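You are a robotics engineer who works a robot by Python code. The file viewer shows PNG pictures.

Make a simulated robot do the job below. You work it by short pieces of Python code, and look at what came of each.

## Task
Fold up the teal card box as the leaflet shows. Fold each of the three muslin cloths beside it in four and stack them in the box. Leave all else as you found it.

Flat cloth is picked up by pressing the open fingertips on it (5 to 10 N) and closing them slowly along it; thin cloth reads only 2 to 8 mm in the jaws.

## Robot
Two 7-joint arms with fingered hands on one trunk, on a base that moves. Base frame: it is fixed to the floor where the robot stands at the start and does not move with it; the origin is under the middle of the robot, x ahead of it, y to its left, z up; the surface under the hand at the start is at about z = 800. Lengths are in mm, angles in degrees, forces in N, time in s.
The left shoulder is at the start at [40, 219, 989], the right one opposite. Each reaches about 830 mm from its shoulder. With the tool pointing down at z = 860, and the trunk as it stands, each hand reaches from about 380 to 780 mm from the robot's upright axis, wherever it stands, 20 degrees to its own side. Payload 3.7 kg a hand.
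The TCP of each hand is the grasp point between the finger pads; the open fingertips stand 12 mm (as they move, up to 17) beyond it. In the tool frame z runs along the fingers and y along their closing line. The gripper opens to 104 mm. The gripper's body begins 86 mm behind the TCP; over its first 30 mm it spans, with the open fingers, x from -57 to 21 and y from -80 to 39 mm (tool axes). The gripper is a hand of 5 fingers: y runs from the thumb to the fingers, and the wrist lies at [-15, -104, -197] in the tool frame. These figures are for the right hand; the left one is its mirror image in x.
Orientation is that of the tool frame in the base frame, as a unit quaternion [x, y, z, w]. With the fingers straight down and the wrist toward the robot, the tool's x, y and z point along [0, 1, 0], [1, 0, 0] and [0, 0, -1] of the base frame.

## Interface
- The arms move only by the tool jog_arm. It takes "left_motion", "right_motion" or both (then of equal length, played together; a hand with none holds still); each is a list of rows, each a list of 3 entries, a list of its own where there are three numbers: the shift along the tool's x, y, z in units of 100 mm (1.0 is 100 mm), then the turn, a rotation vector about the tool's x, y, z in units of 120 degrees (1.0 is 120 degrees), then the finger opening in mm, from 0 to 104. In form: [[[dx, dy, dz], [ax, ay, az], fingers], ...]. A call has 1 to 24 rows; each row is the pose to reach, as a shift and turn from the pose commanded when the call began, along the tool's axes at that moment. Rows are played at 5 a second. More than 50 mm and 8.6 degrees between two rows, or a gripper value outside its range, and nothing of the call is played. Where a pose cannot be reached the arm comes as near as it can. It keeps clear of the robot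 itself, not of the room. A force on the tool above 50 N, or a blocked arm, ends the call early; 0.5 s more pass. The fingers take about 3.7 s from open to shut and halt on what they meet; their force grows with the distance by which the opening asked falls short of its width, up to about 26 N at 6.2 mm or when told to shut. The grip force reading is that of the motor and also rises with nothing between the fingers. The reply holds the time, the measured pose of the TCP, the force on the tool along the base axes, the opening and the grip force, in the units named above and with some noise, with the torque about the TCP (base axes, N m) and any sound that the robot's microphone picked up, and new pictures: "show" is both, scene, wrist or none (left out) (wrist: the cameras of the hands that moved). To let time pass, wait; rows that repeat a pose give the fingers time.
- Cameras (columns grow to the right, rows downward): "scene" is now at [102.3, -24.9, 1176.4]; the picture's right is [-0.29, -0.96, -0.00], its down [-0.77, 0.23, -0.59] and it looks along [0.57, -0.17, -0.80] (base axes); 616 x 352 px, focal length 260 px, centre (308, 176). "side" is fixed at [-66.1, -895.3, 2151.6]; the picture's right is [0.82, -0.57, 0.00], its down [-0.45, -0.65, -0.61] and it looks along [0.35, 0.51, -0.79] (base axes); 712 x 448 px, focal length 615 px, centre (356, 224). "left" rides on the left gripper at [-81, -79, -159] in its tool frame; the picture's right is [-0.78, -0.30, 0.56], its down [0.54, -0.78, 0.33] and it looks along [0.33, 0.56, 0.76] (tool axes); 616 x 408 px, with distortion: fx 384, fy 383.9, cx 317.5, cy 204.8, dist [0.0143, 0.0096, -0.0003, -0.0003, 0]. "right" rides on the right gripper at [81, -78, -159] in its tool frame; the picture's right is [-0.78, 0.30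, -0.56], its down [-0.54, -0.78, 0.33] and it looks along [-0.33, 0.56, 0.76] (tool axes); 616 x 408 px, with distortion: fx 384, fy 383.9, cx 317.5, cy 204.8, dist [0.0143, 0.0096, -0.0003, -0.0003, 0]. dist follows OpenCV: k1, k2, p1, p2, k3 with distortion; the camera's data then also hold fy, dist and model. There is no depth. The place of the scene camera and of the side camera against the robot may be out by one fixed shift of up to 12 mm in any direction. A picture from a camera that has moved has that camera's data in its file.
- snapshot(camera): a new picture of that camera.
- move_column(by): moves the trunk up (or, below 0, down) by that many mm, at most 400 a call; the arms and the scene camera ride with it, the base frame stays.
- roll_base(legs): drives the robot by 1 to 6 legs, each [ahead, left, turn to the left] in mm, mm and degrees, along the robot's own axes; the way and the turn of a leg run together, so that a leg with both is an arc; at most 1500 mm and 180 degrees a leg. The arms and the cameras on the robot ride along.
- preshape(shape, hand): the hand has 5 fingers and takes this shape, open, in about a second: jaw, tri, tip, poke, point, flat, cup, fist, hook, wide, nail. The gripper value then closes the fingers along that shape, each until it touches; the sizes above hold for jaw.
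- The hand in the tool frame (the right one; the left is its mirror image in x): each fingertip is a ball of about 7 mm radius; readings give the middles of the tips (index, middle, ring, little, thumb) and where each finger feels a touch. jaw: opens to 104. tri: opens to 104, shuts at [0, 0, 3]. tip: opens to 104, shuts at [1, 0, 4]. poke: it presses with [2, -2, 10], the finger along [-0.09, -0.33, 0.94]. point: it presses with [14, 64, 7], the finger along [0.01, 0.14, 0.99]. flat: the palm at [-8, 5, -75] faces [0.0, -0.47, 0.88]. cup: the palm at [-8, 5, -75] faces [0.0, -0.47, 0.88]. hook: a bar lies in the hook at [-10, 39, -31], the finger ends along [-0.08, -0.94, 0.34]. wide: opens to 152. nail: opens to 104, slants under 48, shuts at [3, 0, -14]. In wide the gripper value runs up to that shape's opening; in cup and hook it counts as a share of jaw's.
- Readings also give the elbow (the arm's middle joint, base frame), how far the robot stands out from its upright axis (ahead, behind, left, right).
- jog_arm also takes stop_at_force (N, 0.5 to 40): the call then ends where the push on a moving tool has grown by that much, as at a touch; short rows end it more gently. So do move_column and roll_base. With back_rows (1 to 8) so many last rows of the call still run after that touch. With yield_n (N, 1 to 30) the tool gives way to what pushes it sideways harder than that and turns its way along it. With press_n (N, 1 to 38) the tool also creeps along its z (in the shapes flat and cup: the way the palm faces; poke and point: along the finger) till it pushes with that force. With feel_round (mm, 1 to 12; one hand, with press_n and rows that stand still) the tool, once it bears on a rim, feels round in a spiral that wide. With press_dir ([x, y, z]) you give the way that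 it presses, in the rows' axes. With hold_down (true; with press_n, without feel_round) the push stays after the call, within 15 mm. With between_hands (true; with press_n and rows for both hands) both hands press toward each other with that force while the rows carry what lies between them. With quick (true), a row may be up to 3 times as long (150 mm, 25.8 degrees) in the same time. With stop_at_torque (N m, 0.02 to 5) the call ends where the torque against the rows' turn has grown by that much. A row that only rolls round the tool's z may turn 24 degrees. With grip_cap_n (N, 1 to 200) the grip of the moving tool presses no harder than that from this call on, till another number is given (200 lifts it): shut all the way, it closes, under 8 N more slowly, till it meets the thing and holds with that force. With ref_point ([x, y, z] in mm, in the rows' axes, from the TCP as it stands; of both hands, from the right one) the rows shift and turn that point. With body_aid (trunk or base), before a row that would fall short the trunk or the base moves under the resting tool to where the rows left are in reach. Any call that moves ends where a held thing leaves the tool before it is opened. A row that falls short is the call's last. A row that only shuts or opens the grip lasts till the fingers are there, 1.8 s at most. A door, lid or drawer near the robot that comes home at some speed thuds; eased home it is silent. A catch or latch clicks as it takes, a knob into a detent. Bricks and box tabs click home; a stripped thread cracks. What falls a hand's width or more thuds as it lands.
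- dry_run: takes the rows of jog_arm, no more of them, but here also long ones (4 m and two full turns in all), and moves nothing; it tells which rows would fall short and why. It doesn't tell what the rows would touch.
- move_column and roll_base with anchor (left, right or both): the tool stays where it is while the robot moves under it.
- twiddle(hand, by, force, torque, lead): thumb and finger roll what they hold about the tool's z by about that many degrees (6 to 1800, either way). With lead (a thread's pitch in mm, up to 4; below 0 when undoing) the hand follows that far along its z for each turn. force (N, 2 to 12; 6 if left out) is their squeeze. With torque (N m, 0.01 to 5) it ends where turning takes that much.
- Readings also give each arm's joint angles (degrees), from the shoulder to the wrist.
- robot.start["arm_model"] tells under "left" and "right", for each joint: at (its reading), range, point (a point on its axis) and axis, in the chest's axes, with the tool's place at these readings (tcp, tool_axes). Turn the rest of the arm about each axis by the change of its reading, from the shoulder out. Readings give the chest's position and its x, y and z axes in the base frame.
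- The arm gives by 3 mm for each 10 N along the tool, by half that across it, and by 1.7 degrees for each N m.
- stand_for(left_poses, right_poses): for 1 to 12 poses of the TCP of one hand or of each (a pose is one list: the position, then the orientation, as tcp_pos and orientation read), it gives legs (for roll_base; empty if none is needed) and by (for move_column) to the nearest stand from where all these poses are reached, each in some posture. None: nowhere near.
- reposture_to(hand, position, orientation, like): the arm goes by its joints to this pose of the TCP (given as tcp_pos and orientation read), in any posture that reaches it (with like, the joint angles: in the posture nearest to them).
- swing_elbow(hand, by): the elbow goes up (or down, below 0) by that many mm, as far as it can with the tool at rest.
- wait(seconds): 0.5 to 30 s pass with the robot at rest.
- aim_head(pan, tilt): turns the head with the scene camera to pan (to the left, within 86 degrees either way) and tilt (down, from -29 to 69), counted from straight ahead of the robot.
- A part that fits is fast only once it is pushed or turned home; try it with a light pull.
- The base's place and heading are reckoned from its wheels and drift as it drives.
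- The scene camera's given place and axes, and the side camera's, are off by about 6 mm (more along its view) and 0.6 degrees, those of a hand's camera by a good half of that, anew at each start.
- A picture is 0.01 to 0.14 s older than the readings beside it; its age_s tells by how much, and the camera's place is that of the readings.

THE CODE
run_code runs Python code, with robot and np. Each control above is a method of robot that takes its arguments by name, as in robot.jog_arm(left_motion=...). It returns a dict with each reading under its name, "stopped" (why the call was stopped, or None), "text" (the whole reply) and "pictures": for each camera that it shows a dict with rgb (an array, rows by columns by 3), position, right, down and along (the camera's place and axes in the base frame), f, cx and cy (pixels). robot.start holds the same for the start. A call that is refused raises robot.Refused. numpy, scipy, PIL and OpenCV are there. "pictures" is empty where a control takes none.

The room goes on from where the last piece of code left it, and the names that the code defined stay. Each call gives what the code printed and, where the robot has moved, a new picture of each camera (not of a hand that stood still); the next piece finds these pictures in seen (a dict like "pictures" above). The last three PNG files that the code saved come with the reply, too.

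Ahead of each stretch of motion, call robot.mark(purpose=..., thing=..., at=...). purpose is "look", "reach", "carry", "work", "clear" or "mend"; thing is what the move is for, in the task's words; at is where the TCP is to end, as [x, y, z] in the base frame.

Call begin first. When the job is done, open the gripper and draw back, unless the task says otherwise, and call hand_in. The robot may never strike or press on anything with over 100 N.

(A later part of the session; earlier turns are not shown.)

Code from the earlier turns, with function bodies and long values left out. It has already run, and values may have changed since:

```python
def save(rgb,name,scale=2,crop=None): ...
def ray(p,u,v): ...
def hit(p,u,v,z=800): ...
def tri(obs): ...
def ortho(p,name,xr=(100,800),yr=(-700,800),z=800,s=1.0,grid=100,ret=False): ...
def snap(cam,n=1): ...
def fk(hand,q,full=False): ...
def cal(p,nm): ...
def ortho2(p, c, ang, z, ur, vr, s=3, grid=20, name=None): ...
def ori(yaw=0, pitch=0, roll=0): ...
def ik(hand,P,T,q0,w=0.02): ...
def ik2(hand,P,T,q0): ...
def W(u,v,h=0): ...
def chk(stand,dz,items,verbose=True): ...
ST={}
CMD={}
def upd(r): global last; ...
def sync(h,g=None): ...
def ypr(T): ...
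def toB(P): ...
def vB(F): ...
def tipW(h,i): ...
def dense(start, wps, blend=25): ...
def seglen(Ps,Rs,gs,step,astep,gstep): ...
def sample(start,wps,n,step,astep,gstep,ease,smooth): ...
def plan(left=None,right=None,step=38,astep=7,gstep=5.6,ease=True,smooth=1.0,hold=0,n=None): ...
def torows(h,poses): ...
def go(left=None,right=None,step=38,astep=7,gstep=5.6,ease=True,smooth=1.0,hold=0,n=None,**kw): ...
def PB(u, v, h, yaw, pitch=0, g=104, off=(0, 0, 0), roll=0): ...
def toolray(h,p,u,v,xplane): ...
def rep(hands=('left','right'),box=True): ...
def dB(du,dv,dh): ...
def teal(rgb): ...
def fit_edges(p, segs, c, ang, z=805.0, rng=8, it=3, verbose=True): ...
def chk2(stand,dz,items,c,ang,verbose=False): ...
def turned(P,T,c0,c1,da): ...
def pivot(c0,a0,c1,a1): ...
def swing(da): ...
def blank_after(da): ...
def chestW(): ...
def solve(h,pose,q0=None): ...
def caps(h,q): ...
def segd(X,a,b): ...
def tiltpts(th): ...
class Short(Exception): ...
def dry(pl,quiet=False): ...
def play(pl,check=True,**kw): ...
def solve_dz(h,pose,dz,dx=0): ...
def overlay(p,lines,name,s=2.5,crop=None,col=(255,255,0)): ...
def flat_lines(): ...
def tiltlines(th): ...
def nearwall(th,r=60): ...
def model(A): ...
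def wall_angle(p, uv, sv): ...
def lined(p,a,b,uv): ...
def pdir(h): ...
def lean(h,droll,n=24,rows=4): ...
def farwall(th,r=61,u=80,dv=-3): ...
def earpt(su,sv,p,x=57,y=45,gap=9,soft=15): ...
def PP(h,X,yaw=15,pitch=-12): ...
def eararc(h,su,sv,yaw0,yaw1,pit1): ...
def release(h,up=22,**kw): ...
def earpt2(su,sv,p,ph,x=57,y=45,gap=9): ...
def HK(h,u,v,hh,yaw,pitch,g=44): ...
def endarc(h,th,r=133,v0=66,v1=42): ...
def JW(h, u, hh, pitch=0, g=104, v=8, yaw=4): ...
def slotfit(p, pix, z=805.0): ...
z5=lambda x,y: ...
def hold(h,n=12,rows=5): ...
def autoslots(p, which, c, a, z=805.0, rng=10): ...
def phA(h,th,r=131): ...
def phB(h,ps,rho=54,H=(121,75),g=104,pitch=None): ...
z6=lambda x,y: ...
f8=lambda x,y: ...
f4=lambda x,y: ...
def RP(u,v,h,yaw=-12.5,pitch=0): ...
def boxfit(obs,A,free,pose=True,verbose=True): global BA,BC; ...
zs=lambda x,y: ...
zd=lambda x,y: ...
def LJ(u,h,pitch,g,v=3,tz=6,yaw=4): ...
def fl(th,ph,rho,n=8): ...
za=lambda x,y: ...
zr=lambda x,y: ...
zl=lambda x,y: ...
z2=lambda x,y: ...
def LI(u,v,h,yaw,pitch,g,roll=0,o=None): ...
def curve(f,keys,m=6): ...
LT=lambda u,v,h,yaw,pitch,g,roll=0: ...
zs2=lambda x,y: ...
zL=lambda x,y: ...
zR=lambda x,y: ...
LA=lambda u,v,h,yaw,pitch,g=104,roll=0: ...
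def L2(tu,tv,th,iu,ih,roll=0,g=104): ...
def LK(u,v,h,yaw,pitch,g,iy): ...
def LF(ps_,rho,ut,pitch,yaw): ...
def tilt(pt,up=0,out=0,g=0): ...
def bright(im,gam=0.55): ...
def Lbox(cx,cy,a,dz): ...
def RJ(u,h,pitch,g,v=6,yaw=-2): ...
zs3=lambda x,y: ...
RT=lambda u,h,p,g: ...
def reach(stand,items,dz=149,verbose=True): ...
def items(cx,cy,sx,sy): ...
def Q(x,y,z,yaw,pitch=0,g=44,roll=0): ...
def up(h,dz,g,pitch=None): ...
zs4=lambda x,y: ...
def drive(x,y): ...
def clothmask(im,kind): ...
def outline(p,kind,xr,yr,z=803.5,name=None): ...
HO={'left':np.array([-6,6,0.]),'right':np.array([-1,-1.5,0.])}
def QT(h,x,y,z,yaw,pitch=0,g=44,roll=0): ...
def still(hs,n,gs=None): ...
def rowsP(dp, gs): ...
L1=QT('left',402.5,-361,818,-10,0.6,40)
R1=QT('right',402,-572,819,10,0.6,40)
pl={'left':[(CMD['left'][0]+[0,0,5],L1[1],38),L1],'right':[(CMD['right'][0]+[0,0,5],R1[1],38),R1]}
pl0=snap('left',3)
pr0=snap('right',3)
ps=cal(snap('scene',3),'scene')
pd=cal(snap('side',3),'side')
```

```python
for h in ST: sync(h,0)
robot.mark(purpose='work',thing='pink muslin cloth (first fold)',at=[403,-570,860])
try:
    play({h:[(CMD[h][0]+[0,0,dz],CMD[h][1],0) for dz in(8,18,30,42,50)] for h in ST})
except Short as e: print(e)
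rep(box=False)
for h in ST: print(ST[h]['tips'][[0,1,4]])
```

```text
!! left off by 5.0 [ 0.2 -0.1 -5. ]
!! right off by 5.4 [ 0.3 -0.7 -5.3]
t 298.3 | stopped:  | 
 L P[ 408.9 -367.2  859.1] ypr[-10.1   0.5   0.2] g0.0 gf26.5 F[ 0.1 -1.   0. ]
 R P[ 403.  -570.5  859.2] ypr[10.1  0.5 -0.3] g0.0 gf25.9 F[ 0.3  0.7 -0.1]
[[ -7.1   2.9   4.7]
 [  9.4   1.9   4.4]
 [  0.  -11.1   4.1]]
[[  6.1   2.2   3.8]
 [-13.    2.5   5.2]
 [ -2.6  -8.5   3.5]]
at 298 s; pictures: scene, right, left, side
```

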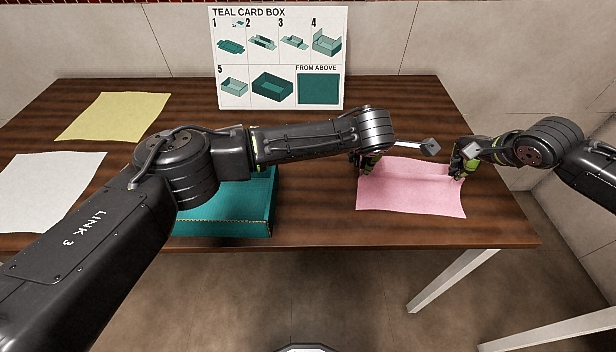

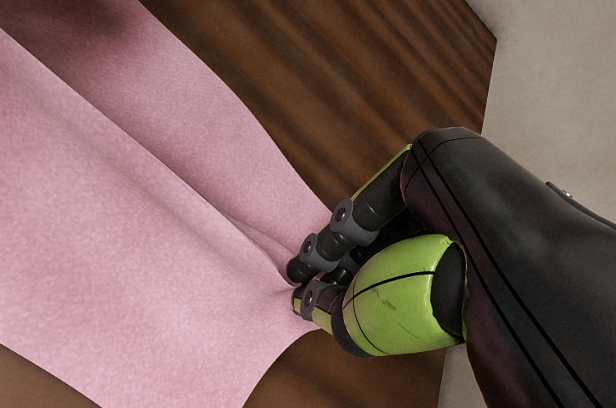

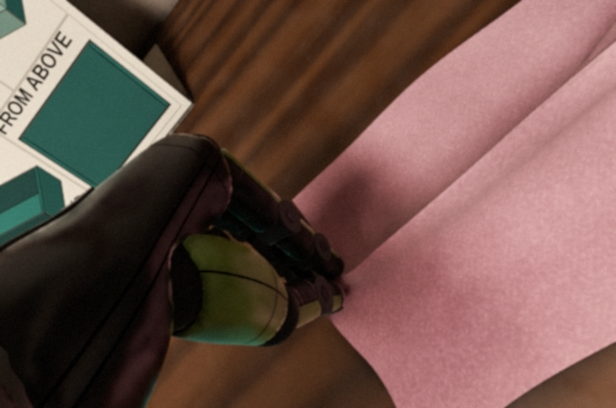

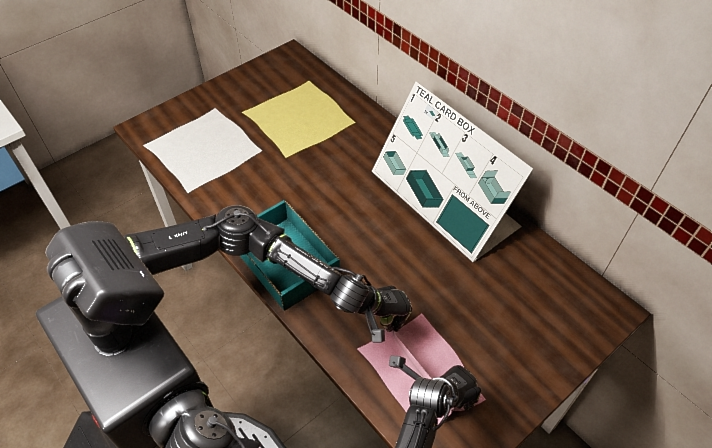

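```python
for h in ST: sync(h,0)
go(left=[QT('left',402,-358,960,-10,0.5,0)],right=[QT('right',402,-572,960,10,0.5,0)],step=18); rep(box=False)
```

```text
t 300.2 | stopped:  | 
 L P[ 407.7 -364.1  960.2] ypr[-10.1   0.7  -0.3] g0.0 gf25.8 F[ 0.  -2.7 -0.1]
 R P[ 402.2 -570.1  960.5] ypr[9.8 0.6 0. ] g0.0 gf26.0 F[0.5 2.1 0. ]
at 300 s; pictures: scene, right, left, side
```

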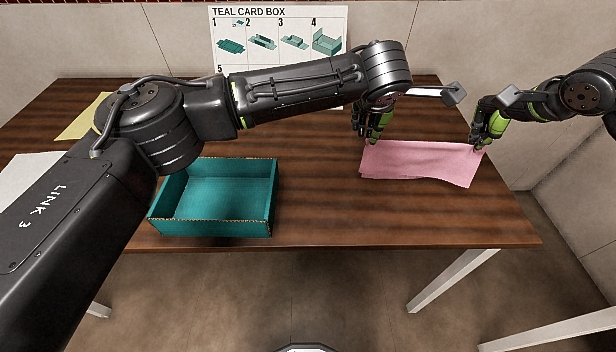

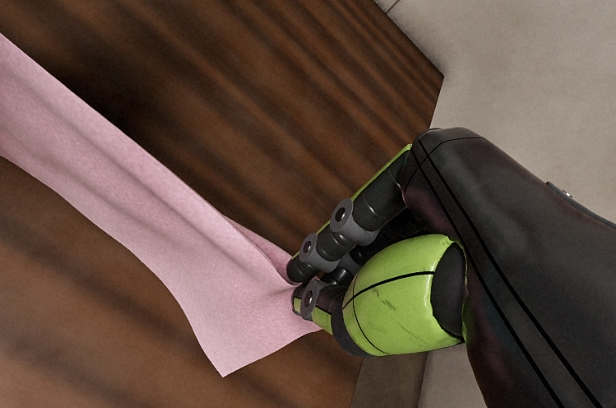

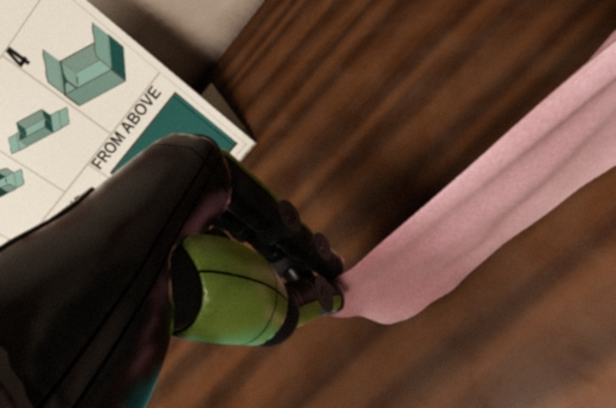

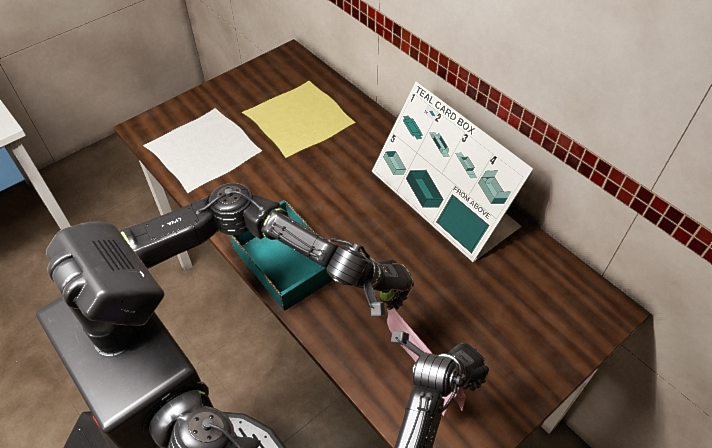

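```python
pl0=snap('left',3); pr0=snap('right',3); ps=cal(snap('scene',3),'scene'); pd=cal(snap('side',3),'side')
save(np.hstack([pl0['rgb'],pr0['rgb']]),'a.png',1.25); save(ps['rgb'],'b.png',6,(320,100,530,245)); save(pd['rgb'],'c.png',7,(340,270,520,440))
```

```text
at 301 s; pictures: a.png, b.png, c.png
```

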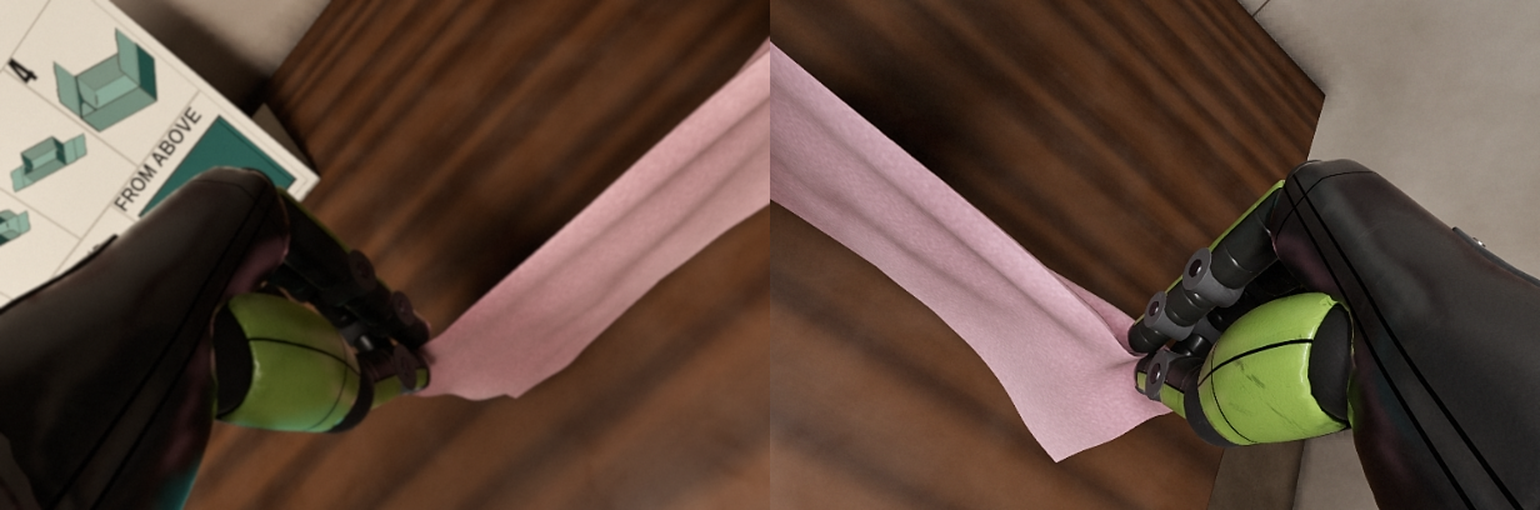

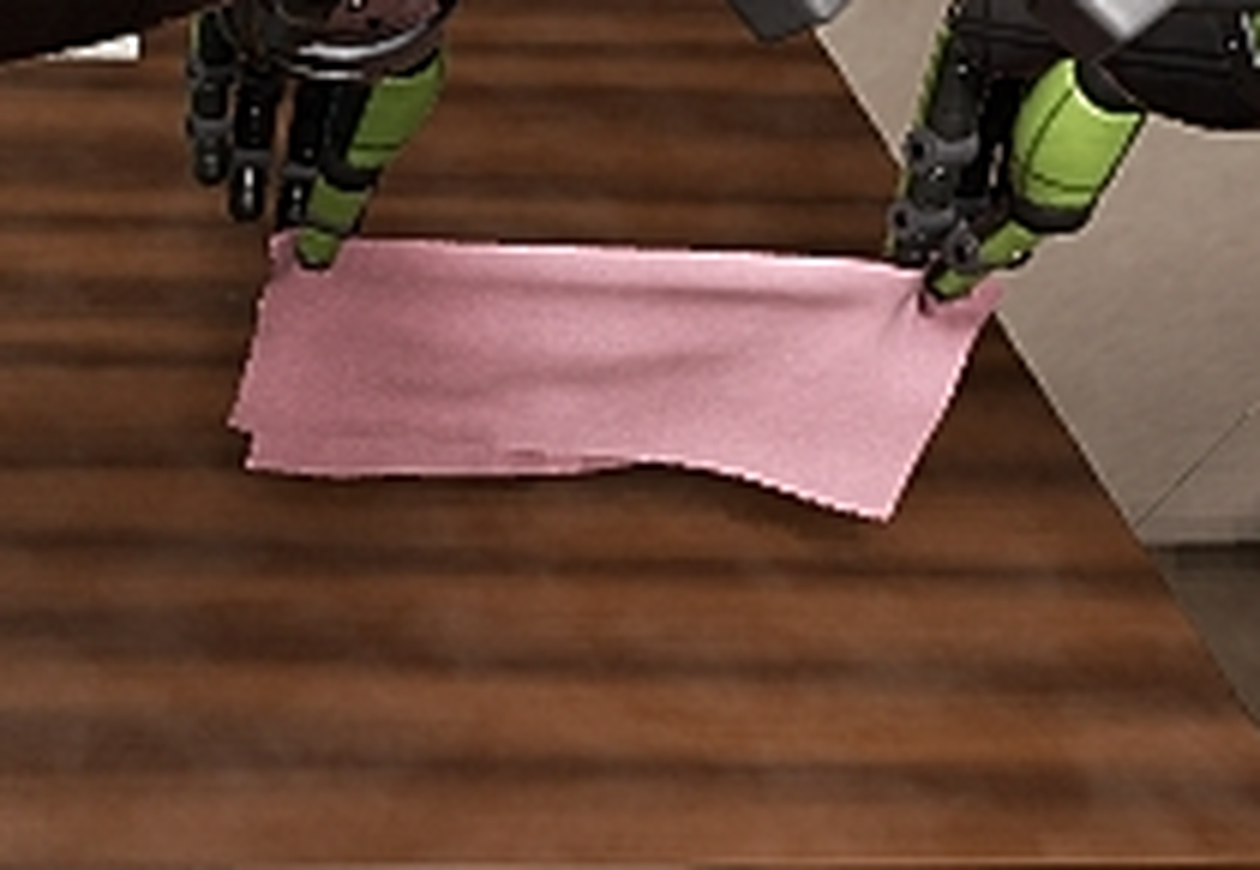

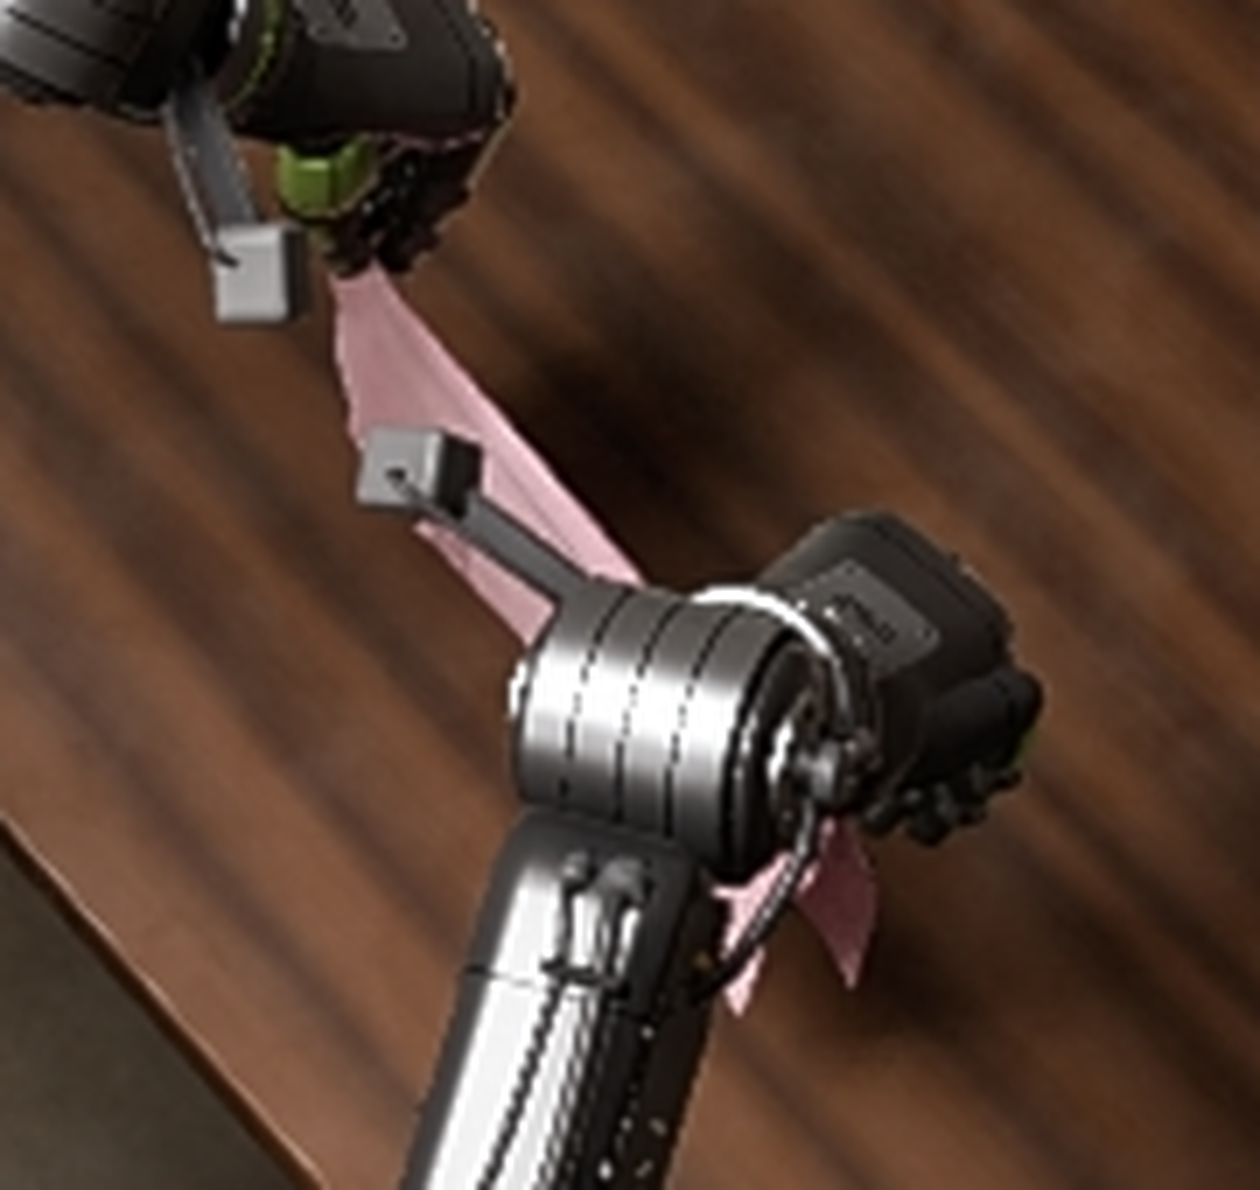

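```python
zb=lambda x,y:(320+x/6,100+y/6); zc=lambda x,y:(340+x/7,270+y/7)
print('near-left',tri([(ps,*zb(231,425)),(pl0,517/1.25,398/1.25)]))
print('near-right',tri([(ps,*zb(888,521)),(pr0,1056/1.25-616,462/1.25),(pd,*zc(738,1018))]))
def hitx(p,uv,x):
    d=ray(p,*uv); o=np.array(p['position']); d=d if not isinstance(d,tuple) else d[1]; return o+d*(x-o[0])/d[0]
for x in(390,400,410): print(x,hitx(ps,zb(231,425),x),hitx(ps,zb(248,467),x),hitx(pd,zc(853,990),x+30))
```

```text
near-left (array([ 410.9, -351.2,  827.7]), [np.float64(9.1), np.float64(9.1)])
near-right (array([ 370. , -595.6,  849.1]), [np.float64(1.0), np.float64(1.5), np.float64(0.8)])
390 [ 390.  -339.2  860. ] [ 390.  -350.   834.4] [ 420.  -600.8  808. ]
400 [ 400.  -341.2  848.8] [ 400.  -352.2  822.5] [ 430.  -594.7  780.3]
410 [ 410.  -343.2  837.5] [ 410.  -354.5  810.6] [ 440.  -588.7  752.6]
at 301 s; pictures: none, as the robot has not moved
```

```python
def both(x,yc,z,pitch,g=0,half=105.5,dxl=0): return QT('left',x+dxl,yc+half,z,-10,pitch,g),QT('right',x,yc-half,z,10,pitch,g)
K=[(330,-370,962,0),(285,-345,952,0),(300,-345,938,-2),(335,-345,918,-6),(378,-345,888,-11),(410,-345,856,-16),(428,-345,833,-19),(436,-345,822,-20)]
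Ws=[both(*k) for k in K]
robot.mark(purpose='carry',thing='pink muslin cloth (lay it down doubled)',at=[float(x) for x in Ws[-1][1][0]])
pl=plan(left=[w[0] for w in Ws],right=[w[1] for w in Ws],step=19,smooth=1); print(len(pl['left']))
play(pl); rep(box=False)
```

```text
21
t 306.0 | stopped:  | 
 L P[ 442.5 -244.9  822.2] ypr[-10.  -19.9  -0.4] g0.0 gf25.5 F[ 0.5 -1.7  0.1]
 R P[ 436.6 -448.4  822.5] ypr[ 10.  -19.9   0.4] g0.0 gf25.8 F[-0.1  1.6  0.5]
at 306 s; pictures: scene, right, left, side
```

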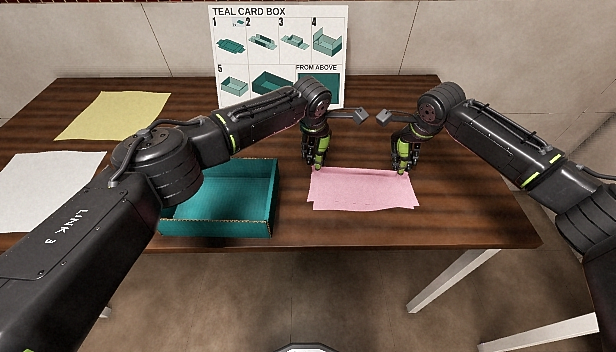

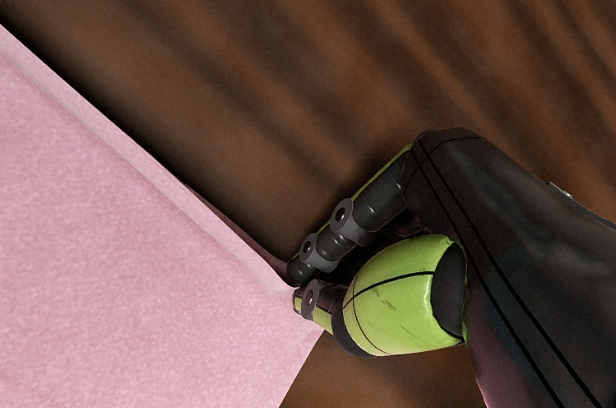

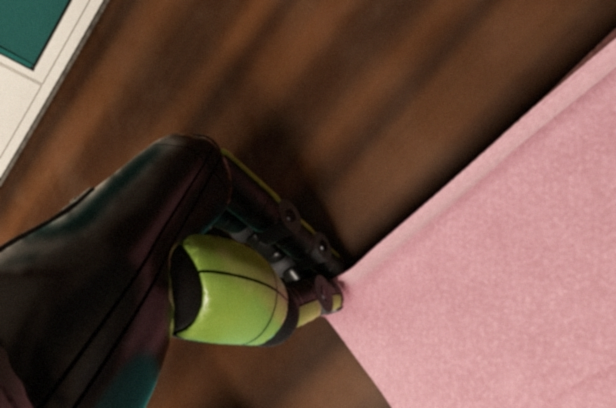

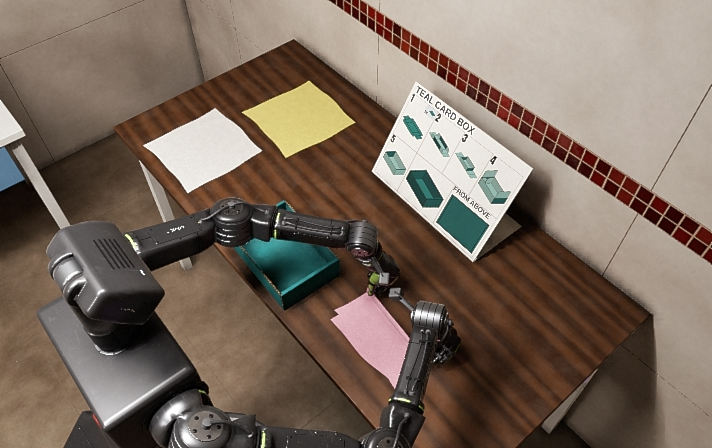

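```python
def look(xr=(230,520),yr=(-520,-170),s=2.6):
    global pl0,pr0,ps,pd
    pl0=snap('left',3); pr0=snap('right',3); ps=cal(snap('scene',4),'scene'); pd=cal(snap('side',4),'side')
    save(np.hstack([pl0['rgb'],pr0['rgb']]),'a.png',1.25); ortho(ps,'b.png',xr,yr,805,s,50); ortho(pd,'c.png',xr,yr,805,s,50)
look()
```

```text
at 306 s; pictures: a.png, b.png, c.png
```

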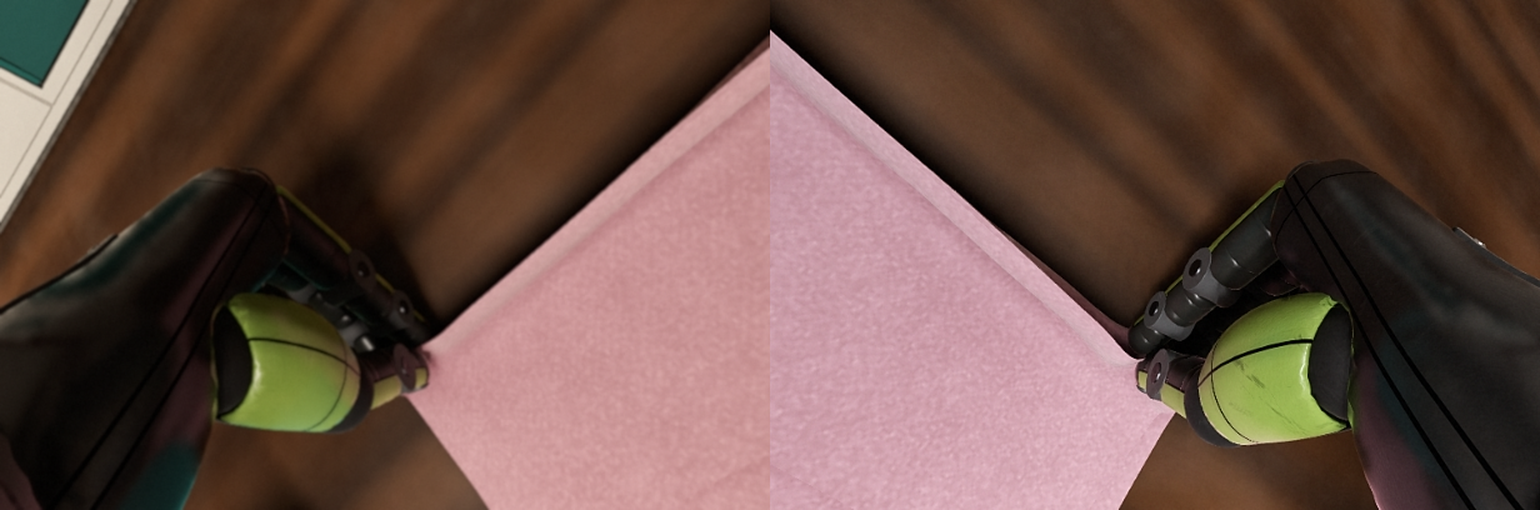

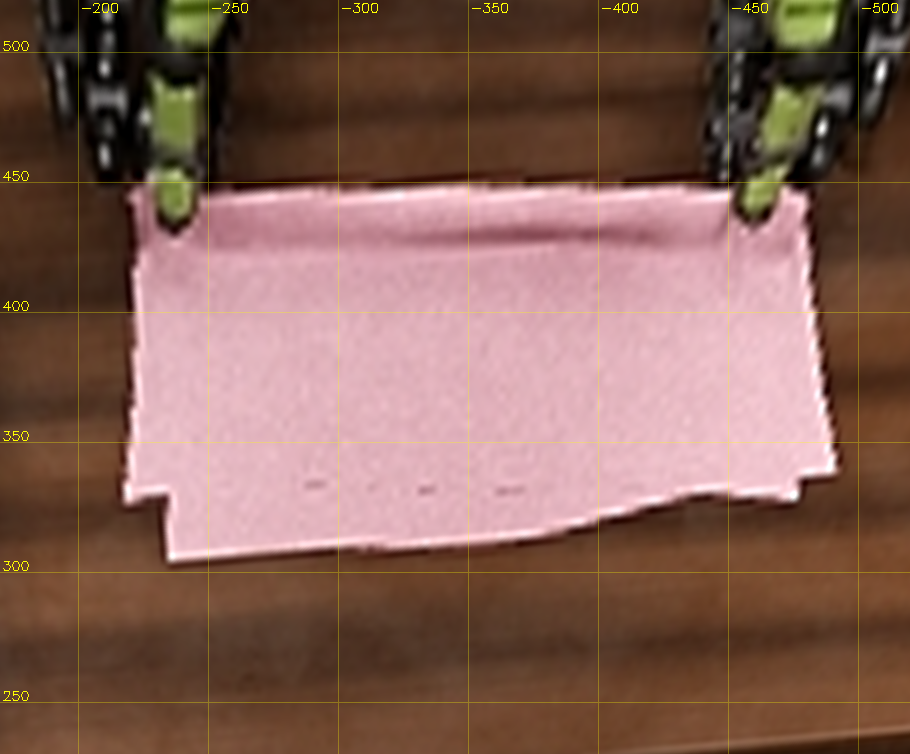

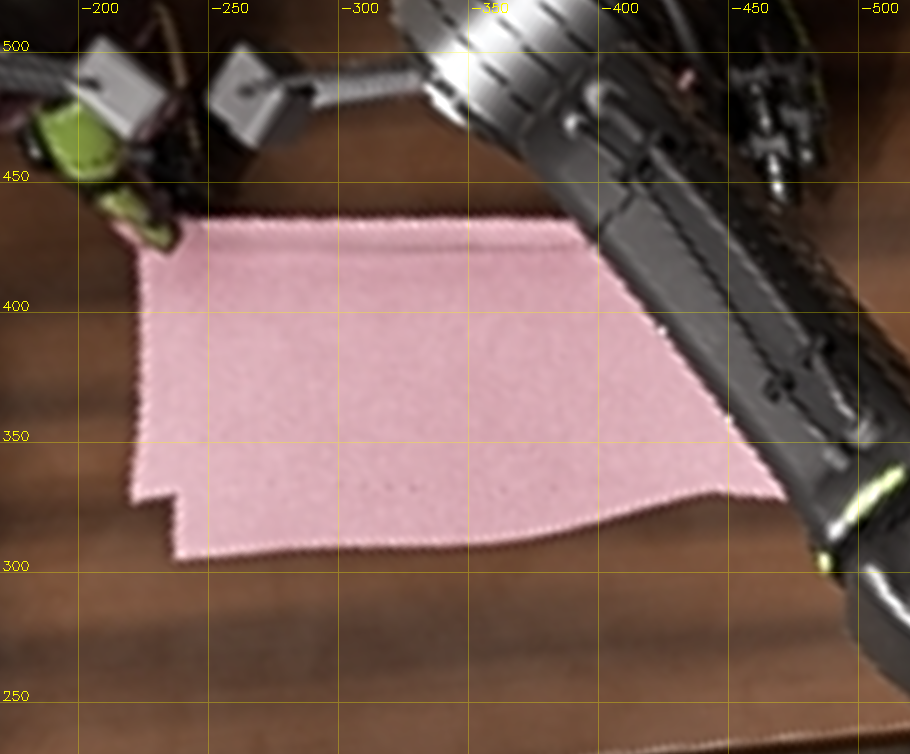

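```python
robot.mark(purpose='clear',thing='pink muslin cloth',at=[445,-449,880])
Ws=[both(436,-345,822,-20,10),both(437,-345,823,-20,20),both(438,-345,826,-19,28),both(440,-345,838,-16,34),both(440,-345,860,-11,38),both(436,-345,885,-5,40),both(430,-345,900,0,40)]
play({'left':[w[0] for w in Ws],'right':[w[1] for w in Ws]}); rep(box=False)
```

```text
t 308.7 | stopped:  | 
 L P[ 436.1 -245.3  900.2] ypr[-10.    0.2   0. ] g40.0 gf0.1 F[-0.1  0.   0.3]
 R P[ 431.5 -449.2  900. ] ypr[9.6 0.  0.2] g38.2 gf0.1 F[ 0.3 -0.5  0. ]
at 309 s; pictures: scene, right, left, side
```

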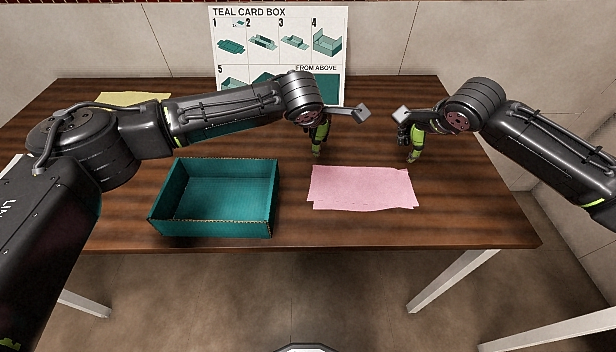

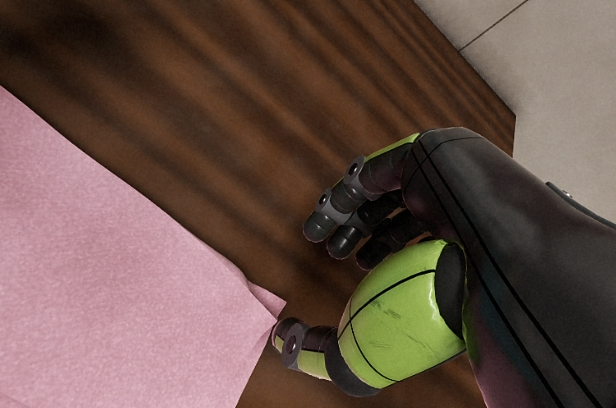

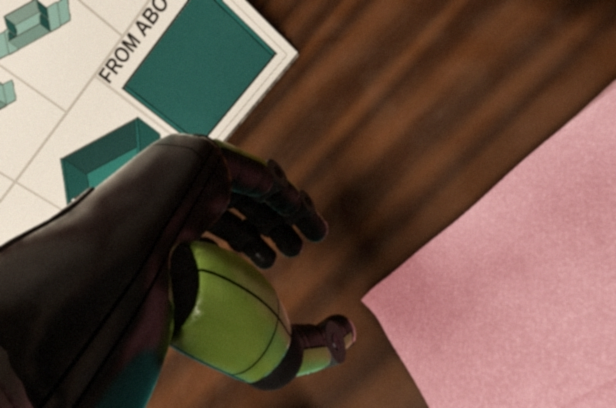

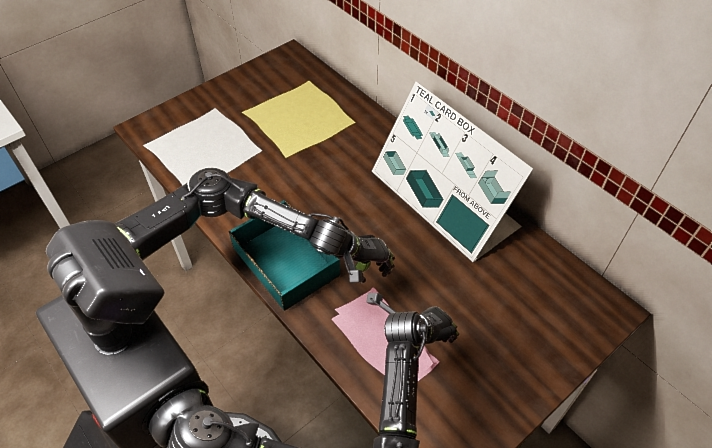

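```python
look()
```

```text
at 309 s; pictures: a.png, b.png, c.png
```

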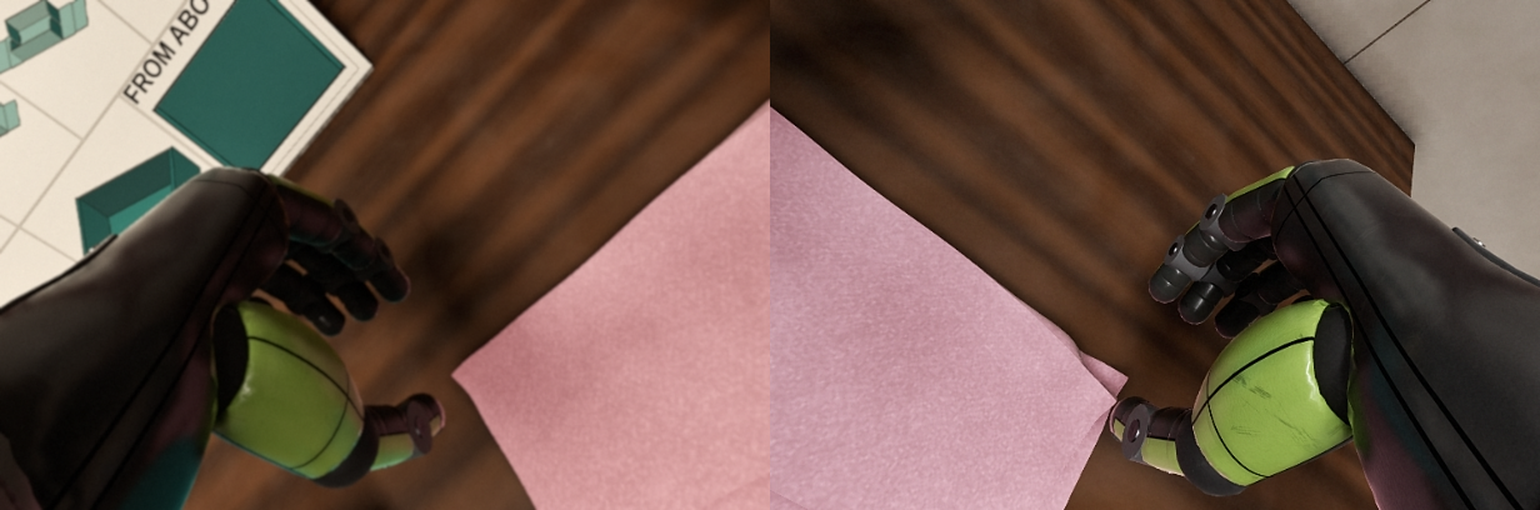

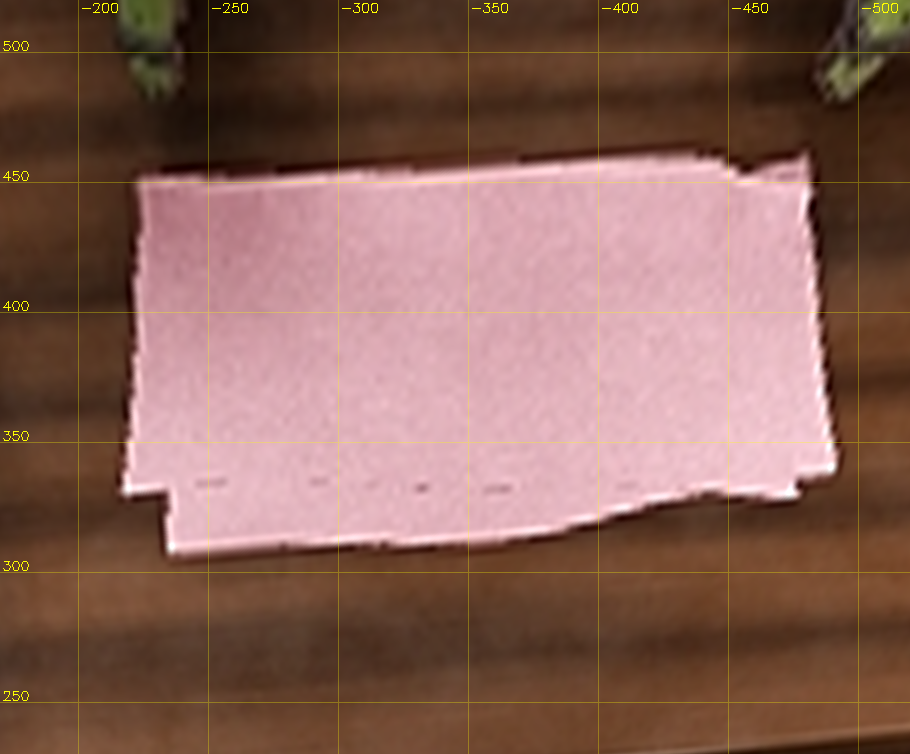

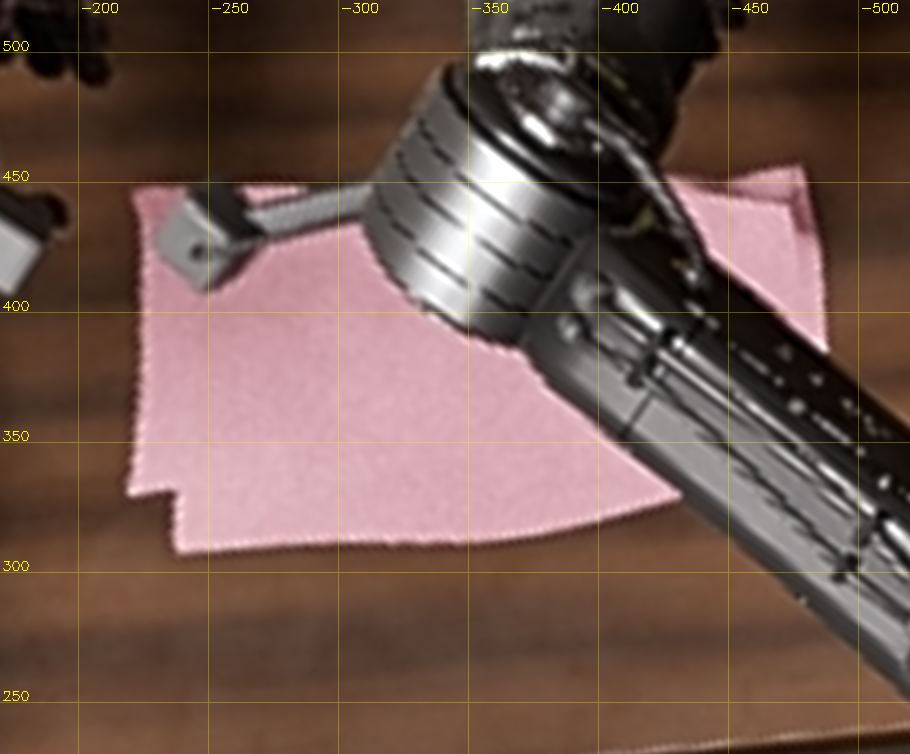

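```python
look((180,620),(-600,180),1.5)
rep()
```

```text
t 308.7 | stopped:  | 
 L P[ 436.1 -245.3  900.2] ypr[-10.    0.2   0. ] g40.0 gf0.1 | box: idx[-244.3 -146.1   91.9] th[-225.6  -93.4   92.2] F[0.  0.1 0.3]
 R P[ 431.5 -449.2  900. ] ypr[9.6 0.  0.2] g38.2 gf0.1 | box: idx[-426.4 -128.4   91.7] th[-438.4  -75.1   92. ] F[-0.5 -0.3  0. ]
at 309 s; pictures: a.png, b.png, c.png
```

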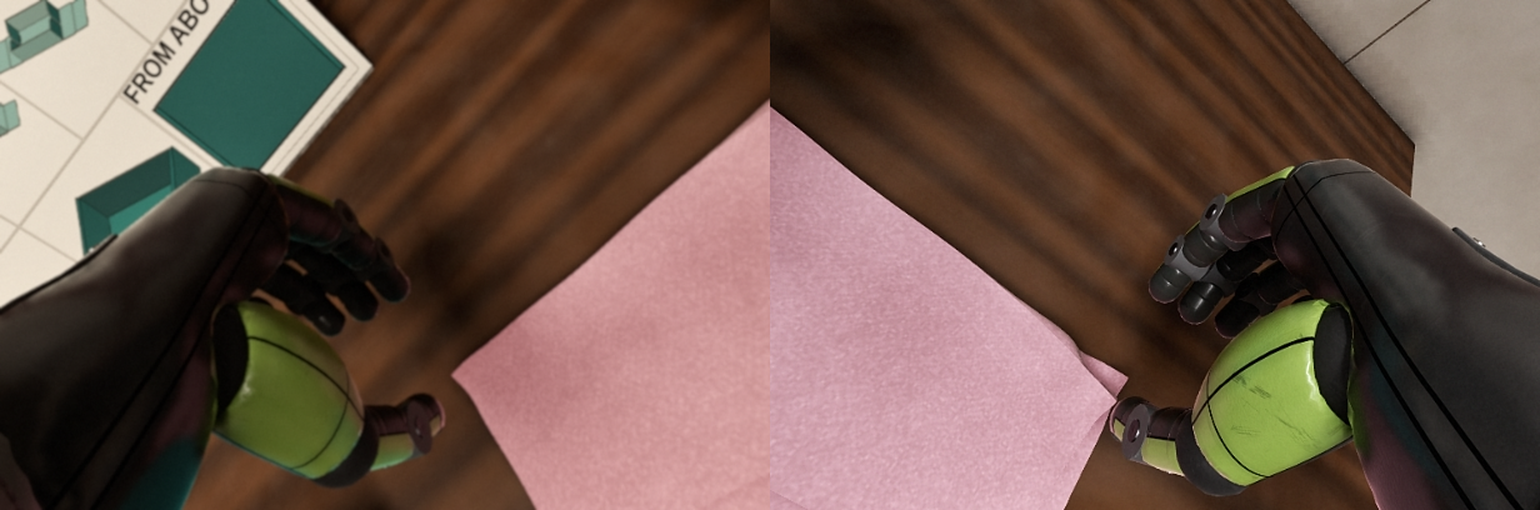

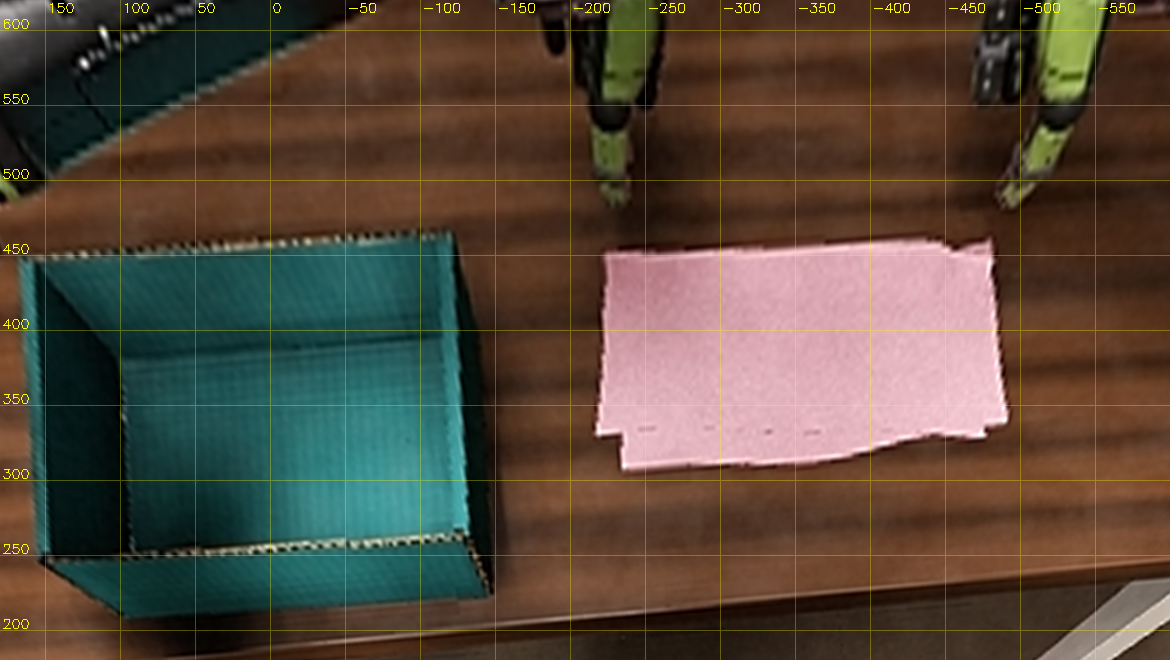

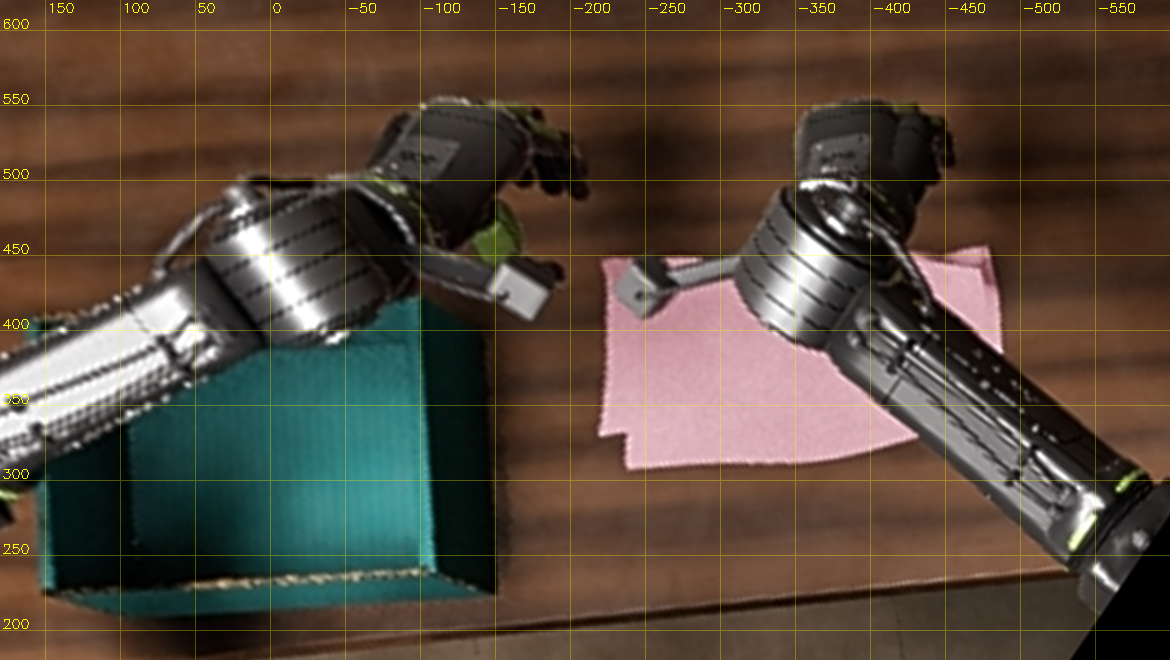

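```python
print(last['text'])
def QTh(h,x,y,z,yaw,pitch,g):
    R=ori(yaw,pitch); off=R@np.array([0,-(g/2+7.5),2.7]); return (np.array([x,y,z],float)-off-HO[h],R,g)
pl=plan(left=[QTh('left',344,-236,818,-10,-14,40)],right=[QTh('right',343,-458,818,10,-14,40)])
print(dry(pl),len(pl['left']))
st=tuple(last['robot x, y, heading'])
reach(st,[('right',(380,-355,814),93,0),('right',(380,-355,1030),93,0),('right',(308,-115,1030),93,10),('right',(308,-115,950),93,20),('right',(302,-20,860),93,20),('right',(298,35,822),93,20),('right',(298,35,950),93,20)])
```

```text
t: 308.7
left_tcp_pos: [436.1, -245.3, 900.2]
left_orientation: [0.766, 0.643, 0.001, 0.001]
left_force: [-0.1, 0.0, 0.3]
left_torque: [0.0, 0.0, 0.01]
left_grip_width: 40.0
left_gripper_force: 0.1
left_shape: jaw
left_fingertips: [[-5.8, 28.1, 3.4], [10.5, 26.8, 4.1], [28.1, 26.8, 0.0], [43.2, 28.1, -11.6], [0.1, -27.5, 2.9]]
left_joint angles: [83.9, 12.4, -88.5, 80.1, 52.8, -67.5, 59.1]
left_elbow: [178.9, 39.9, 1105.1]
right_tcp_pos: [431.5, -449.2, 900.0]
right_orientation: [0.646, 0.764, 0.001, -0.001]
right_force: [0.3, -0.5, 0.0]
right_torque: [0.04, 0.06, 0.05]
right_grip_width: 38.2
right_gripper_force: 0.1
right_shape: jaw
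right_fingertips: [[6.2, 26.3, 3.3], [-11.3, 26.2, 3.9], [-27.6, 28.3, 0.4], [-42.0, 30.2, -11.5], [-0.2, -27.9, 3.0]]
right_joint angles: [63.1, 50.6, -60.5, 101.2, 50.7, -72.4, 41.9]
right_elbow: [126.9, -689.1, 1050.1]
left joints allow a turn about the tool's z of: [90.0, -80.0]
right joints allow a turn about the tool's z of: [150.0, -130.0]
trunk travel left (down, up): [-374.0, 97.0]
robot x, y, heading: [-149.0, -258.8, 5.0]
stands out: [650.0, 360.0, 330.0, 530.0]
chest position: [-144.6, -260.4, 1137.1]
chest axes: [[0.996, 0.0896, -0.0031], [-0.0896, 0.996, 0.0014], [0.0033, -0.0011, 1.0]]
head pan, tilt: [0.0, 50.0]
dry: every row is in reach
True 4
  right (380, -355, 814) 93 0 [ 57.  35. -58.  75.  93. -73. -60.] 0.0
  right (380, -355, 1030) 93 0 [ 77.  33. -49.  78.  98. -95. -44.] 0.0
  right (308, -115, 1030) 93 10 [ 82.  14. -65.  84.  96. -68. -22.] 0.0
  right (308, -115, 950) 93 20 [ 69.  20. -68.  88.  97. -53. -32.] 0.1
  right (302, -20, 860) 93 20 [ 60.   2. -69.  70.  88. -48. -39.] 0.0
  right (298, 35, 822) 93 20 [ 58.  -9. -69.  54.  88. -45. -48.] 0.0
  right (298, 35, 950) 93 20 [ 74.  -6. -72.  64.  93. -48. -31.] 0.0
at 309 s; pictures: scene, side
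```

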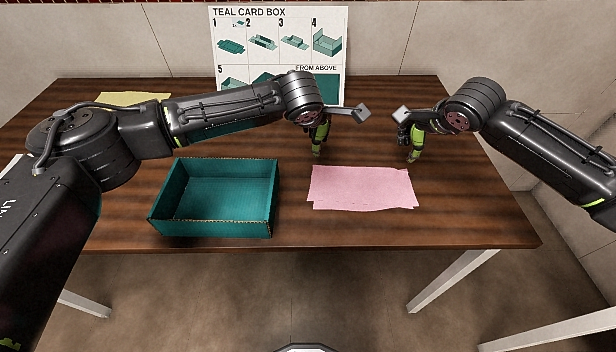

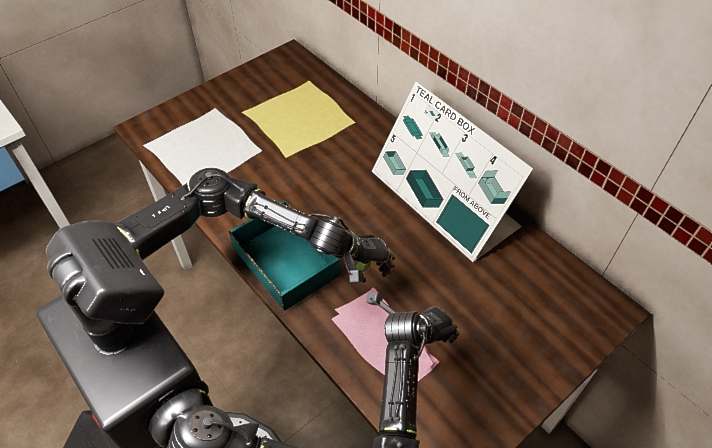

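```python
robot.mark(purpose='mend',thing='pink muslin cloth, top layer askew',at=[370,-240,822])
go(left=[QTh('left',344,-236,816,-10,-14,40)],right=[QTh('right',343,-458,816,10,-14,40)],step=28)
def pdir(h,v=(0,0,-1)): return [float(x) for x in CMD[h][1].T@np.array(v,float)]
r=upd(robot.jog_arm(**still(('left','right'),6),press_n=2.5,press_dir=pdir('left')))
for h in ST: sync(h)
rep(box=False); print(tipW('left',4)+HO['left'],tipW('right',4)+HO['right'])
look((260,520),(-540,-170),2.6)
```

```text
!! left off by 6.9 [ 1.8 -0.2  6.6]
!! right off by 7.2 [2.4 0.8 6.7]
t 311.6 | stopped:  | left_mean force: [0.51, -0.19, 5.84] / right_mean force: [1.02, -0.43, 5.64]
 L P[ 376.7 -246.8  820.3] ypr[ -9.9 -13.7  -0. ] g41.5 gf0.1 F[-0.1 -0.1  1.8]
 R P[ 371.1 -451.4  820.8] ypr[  9.7 -14.    0. ] g40.0 gf0.0 F[ 0.4 -0.5  1.8]
[ 343.7 -236.   824. ] [ 342.7 -457.8  824.7]
at 312 s; pictures: scene, right, left, side, a.png, b.png, c.png
```

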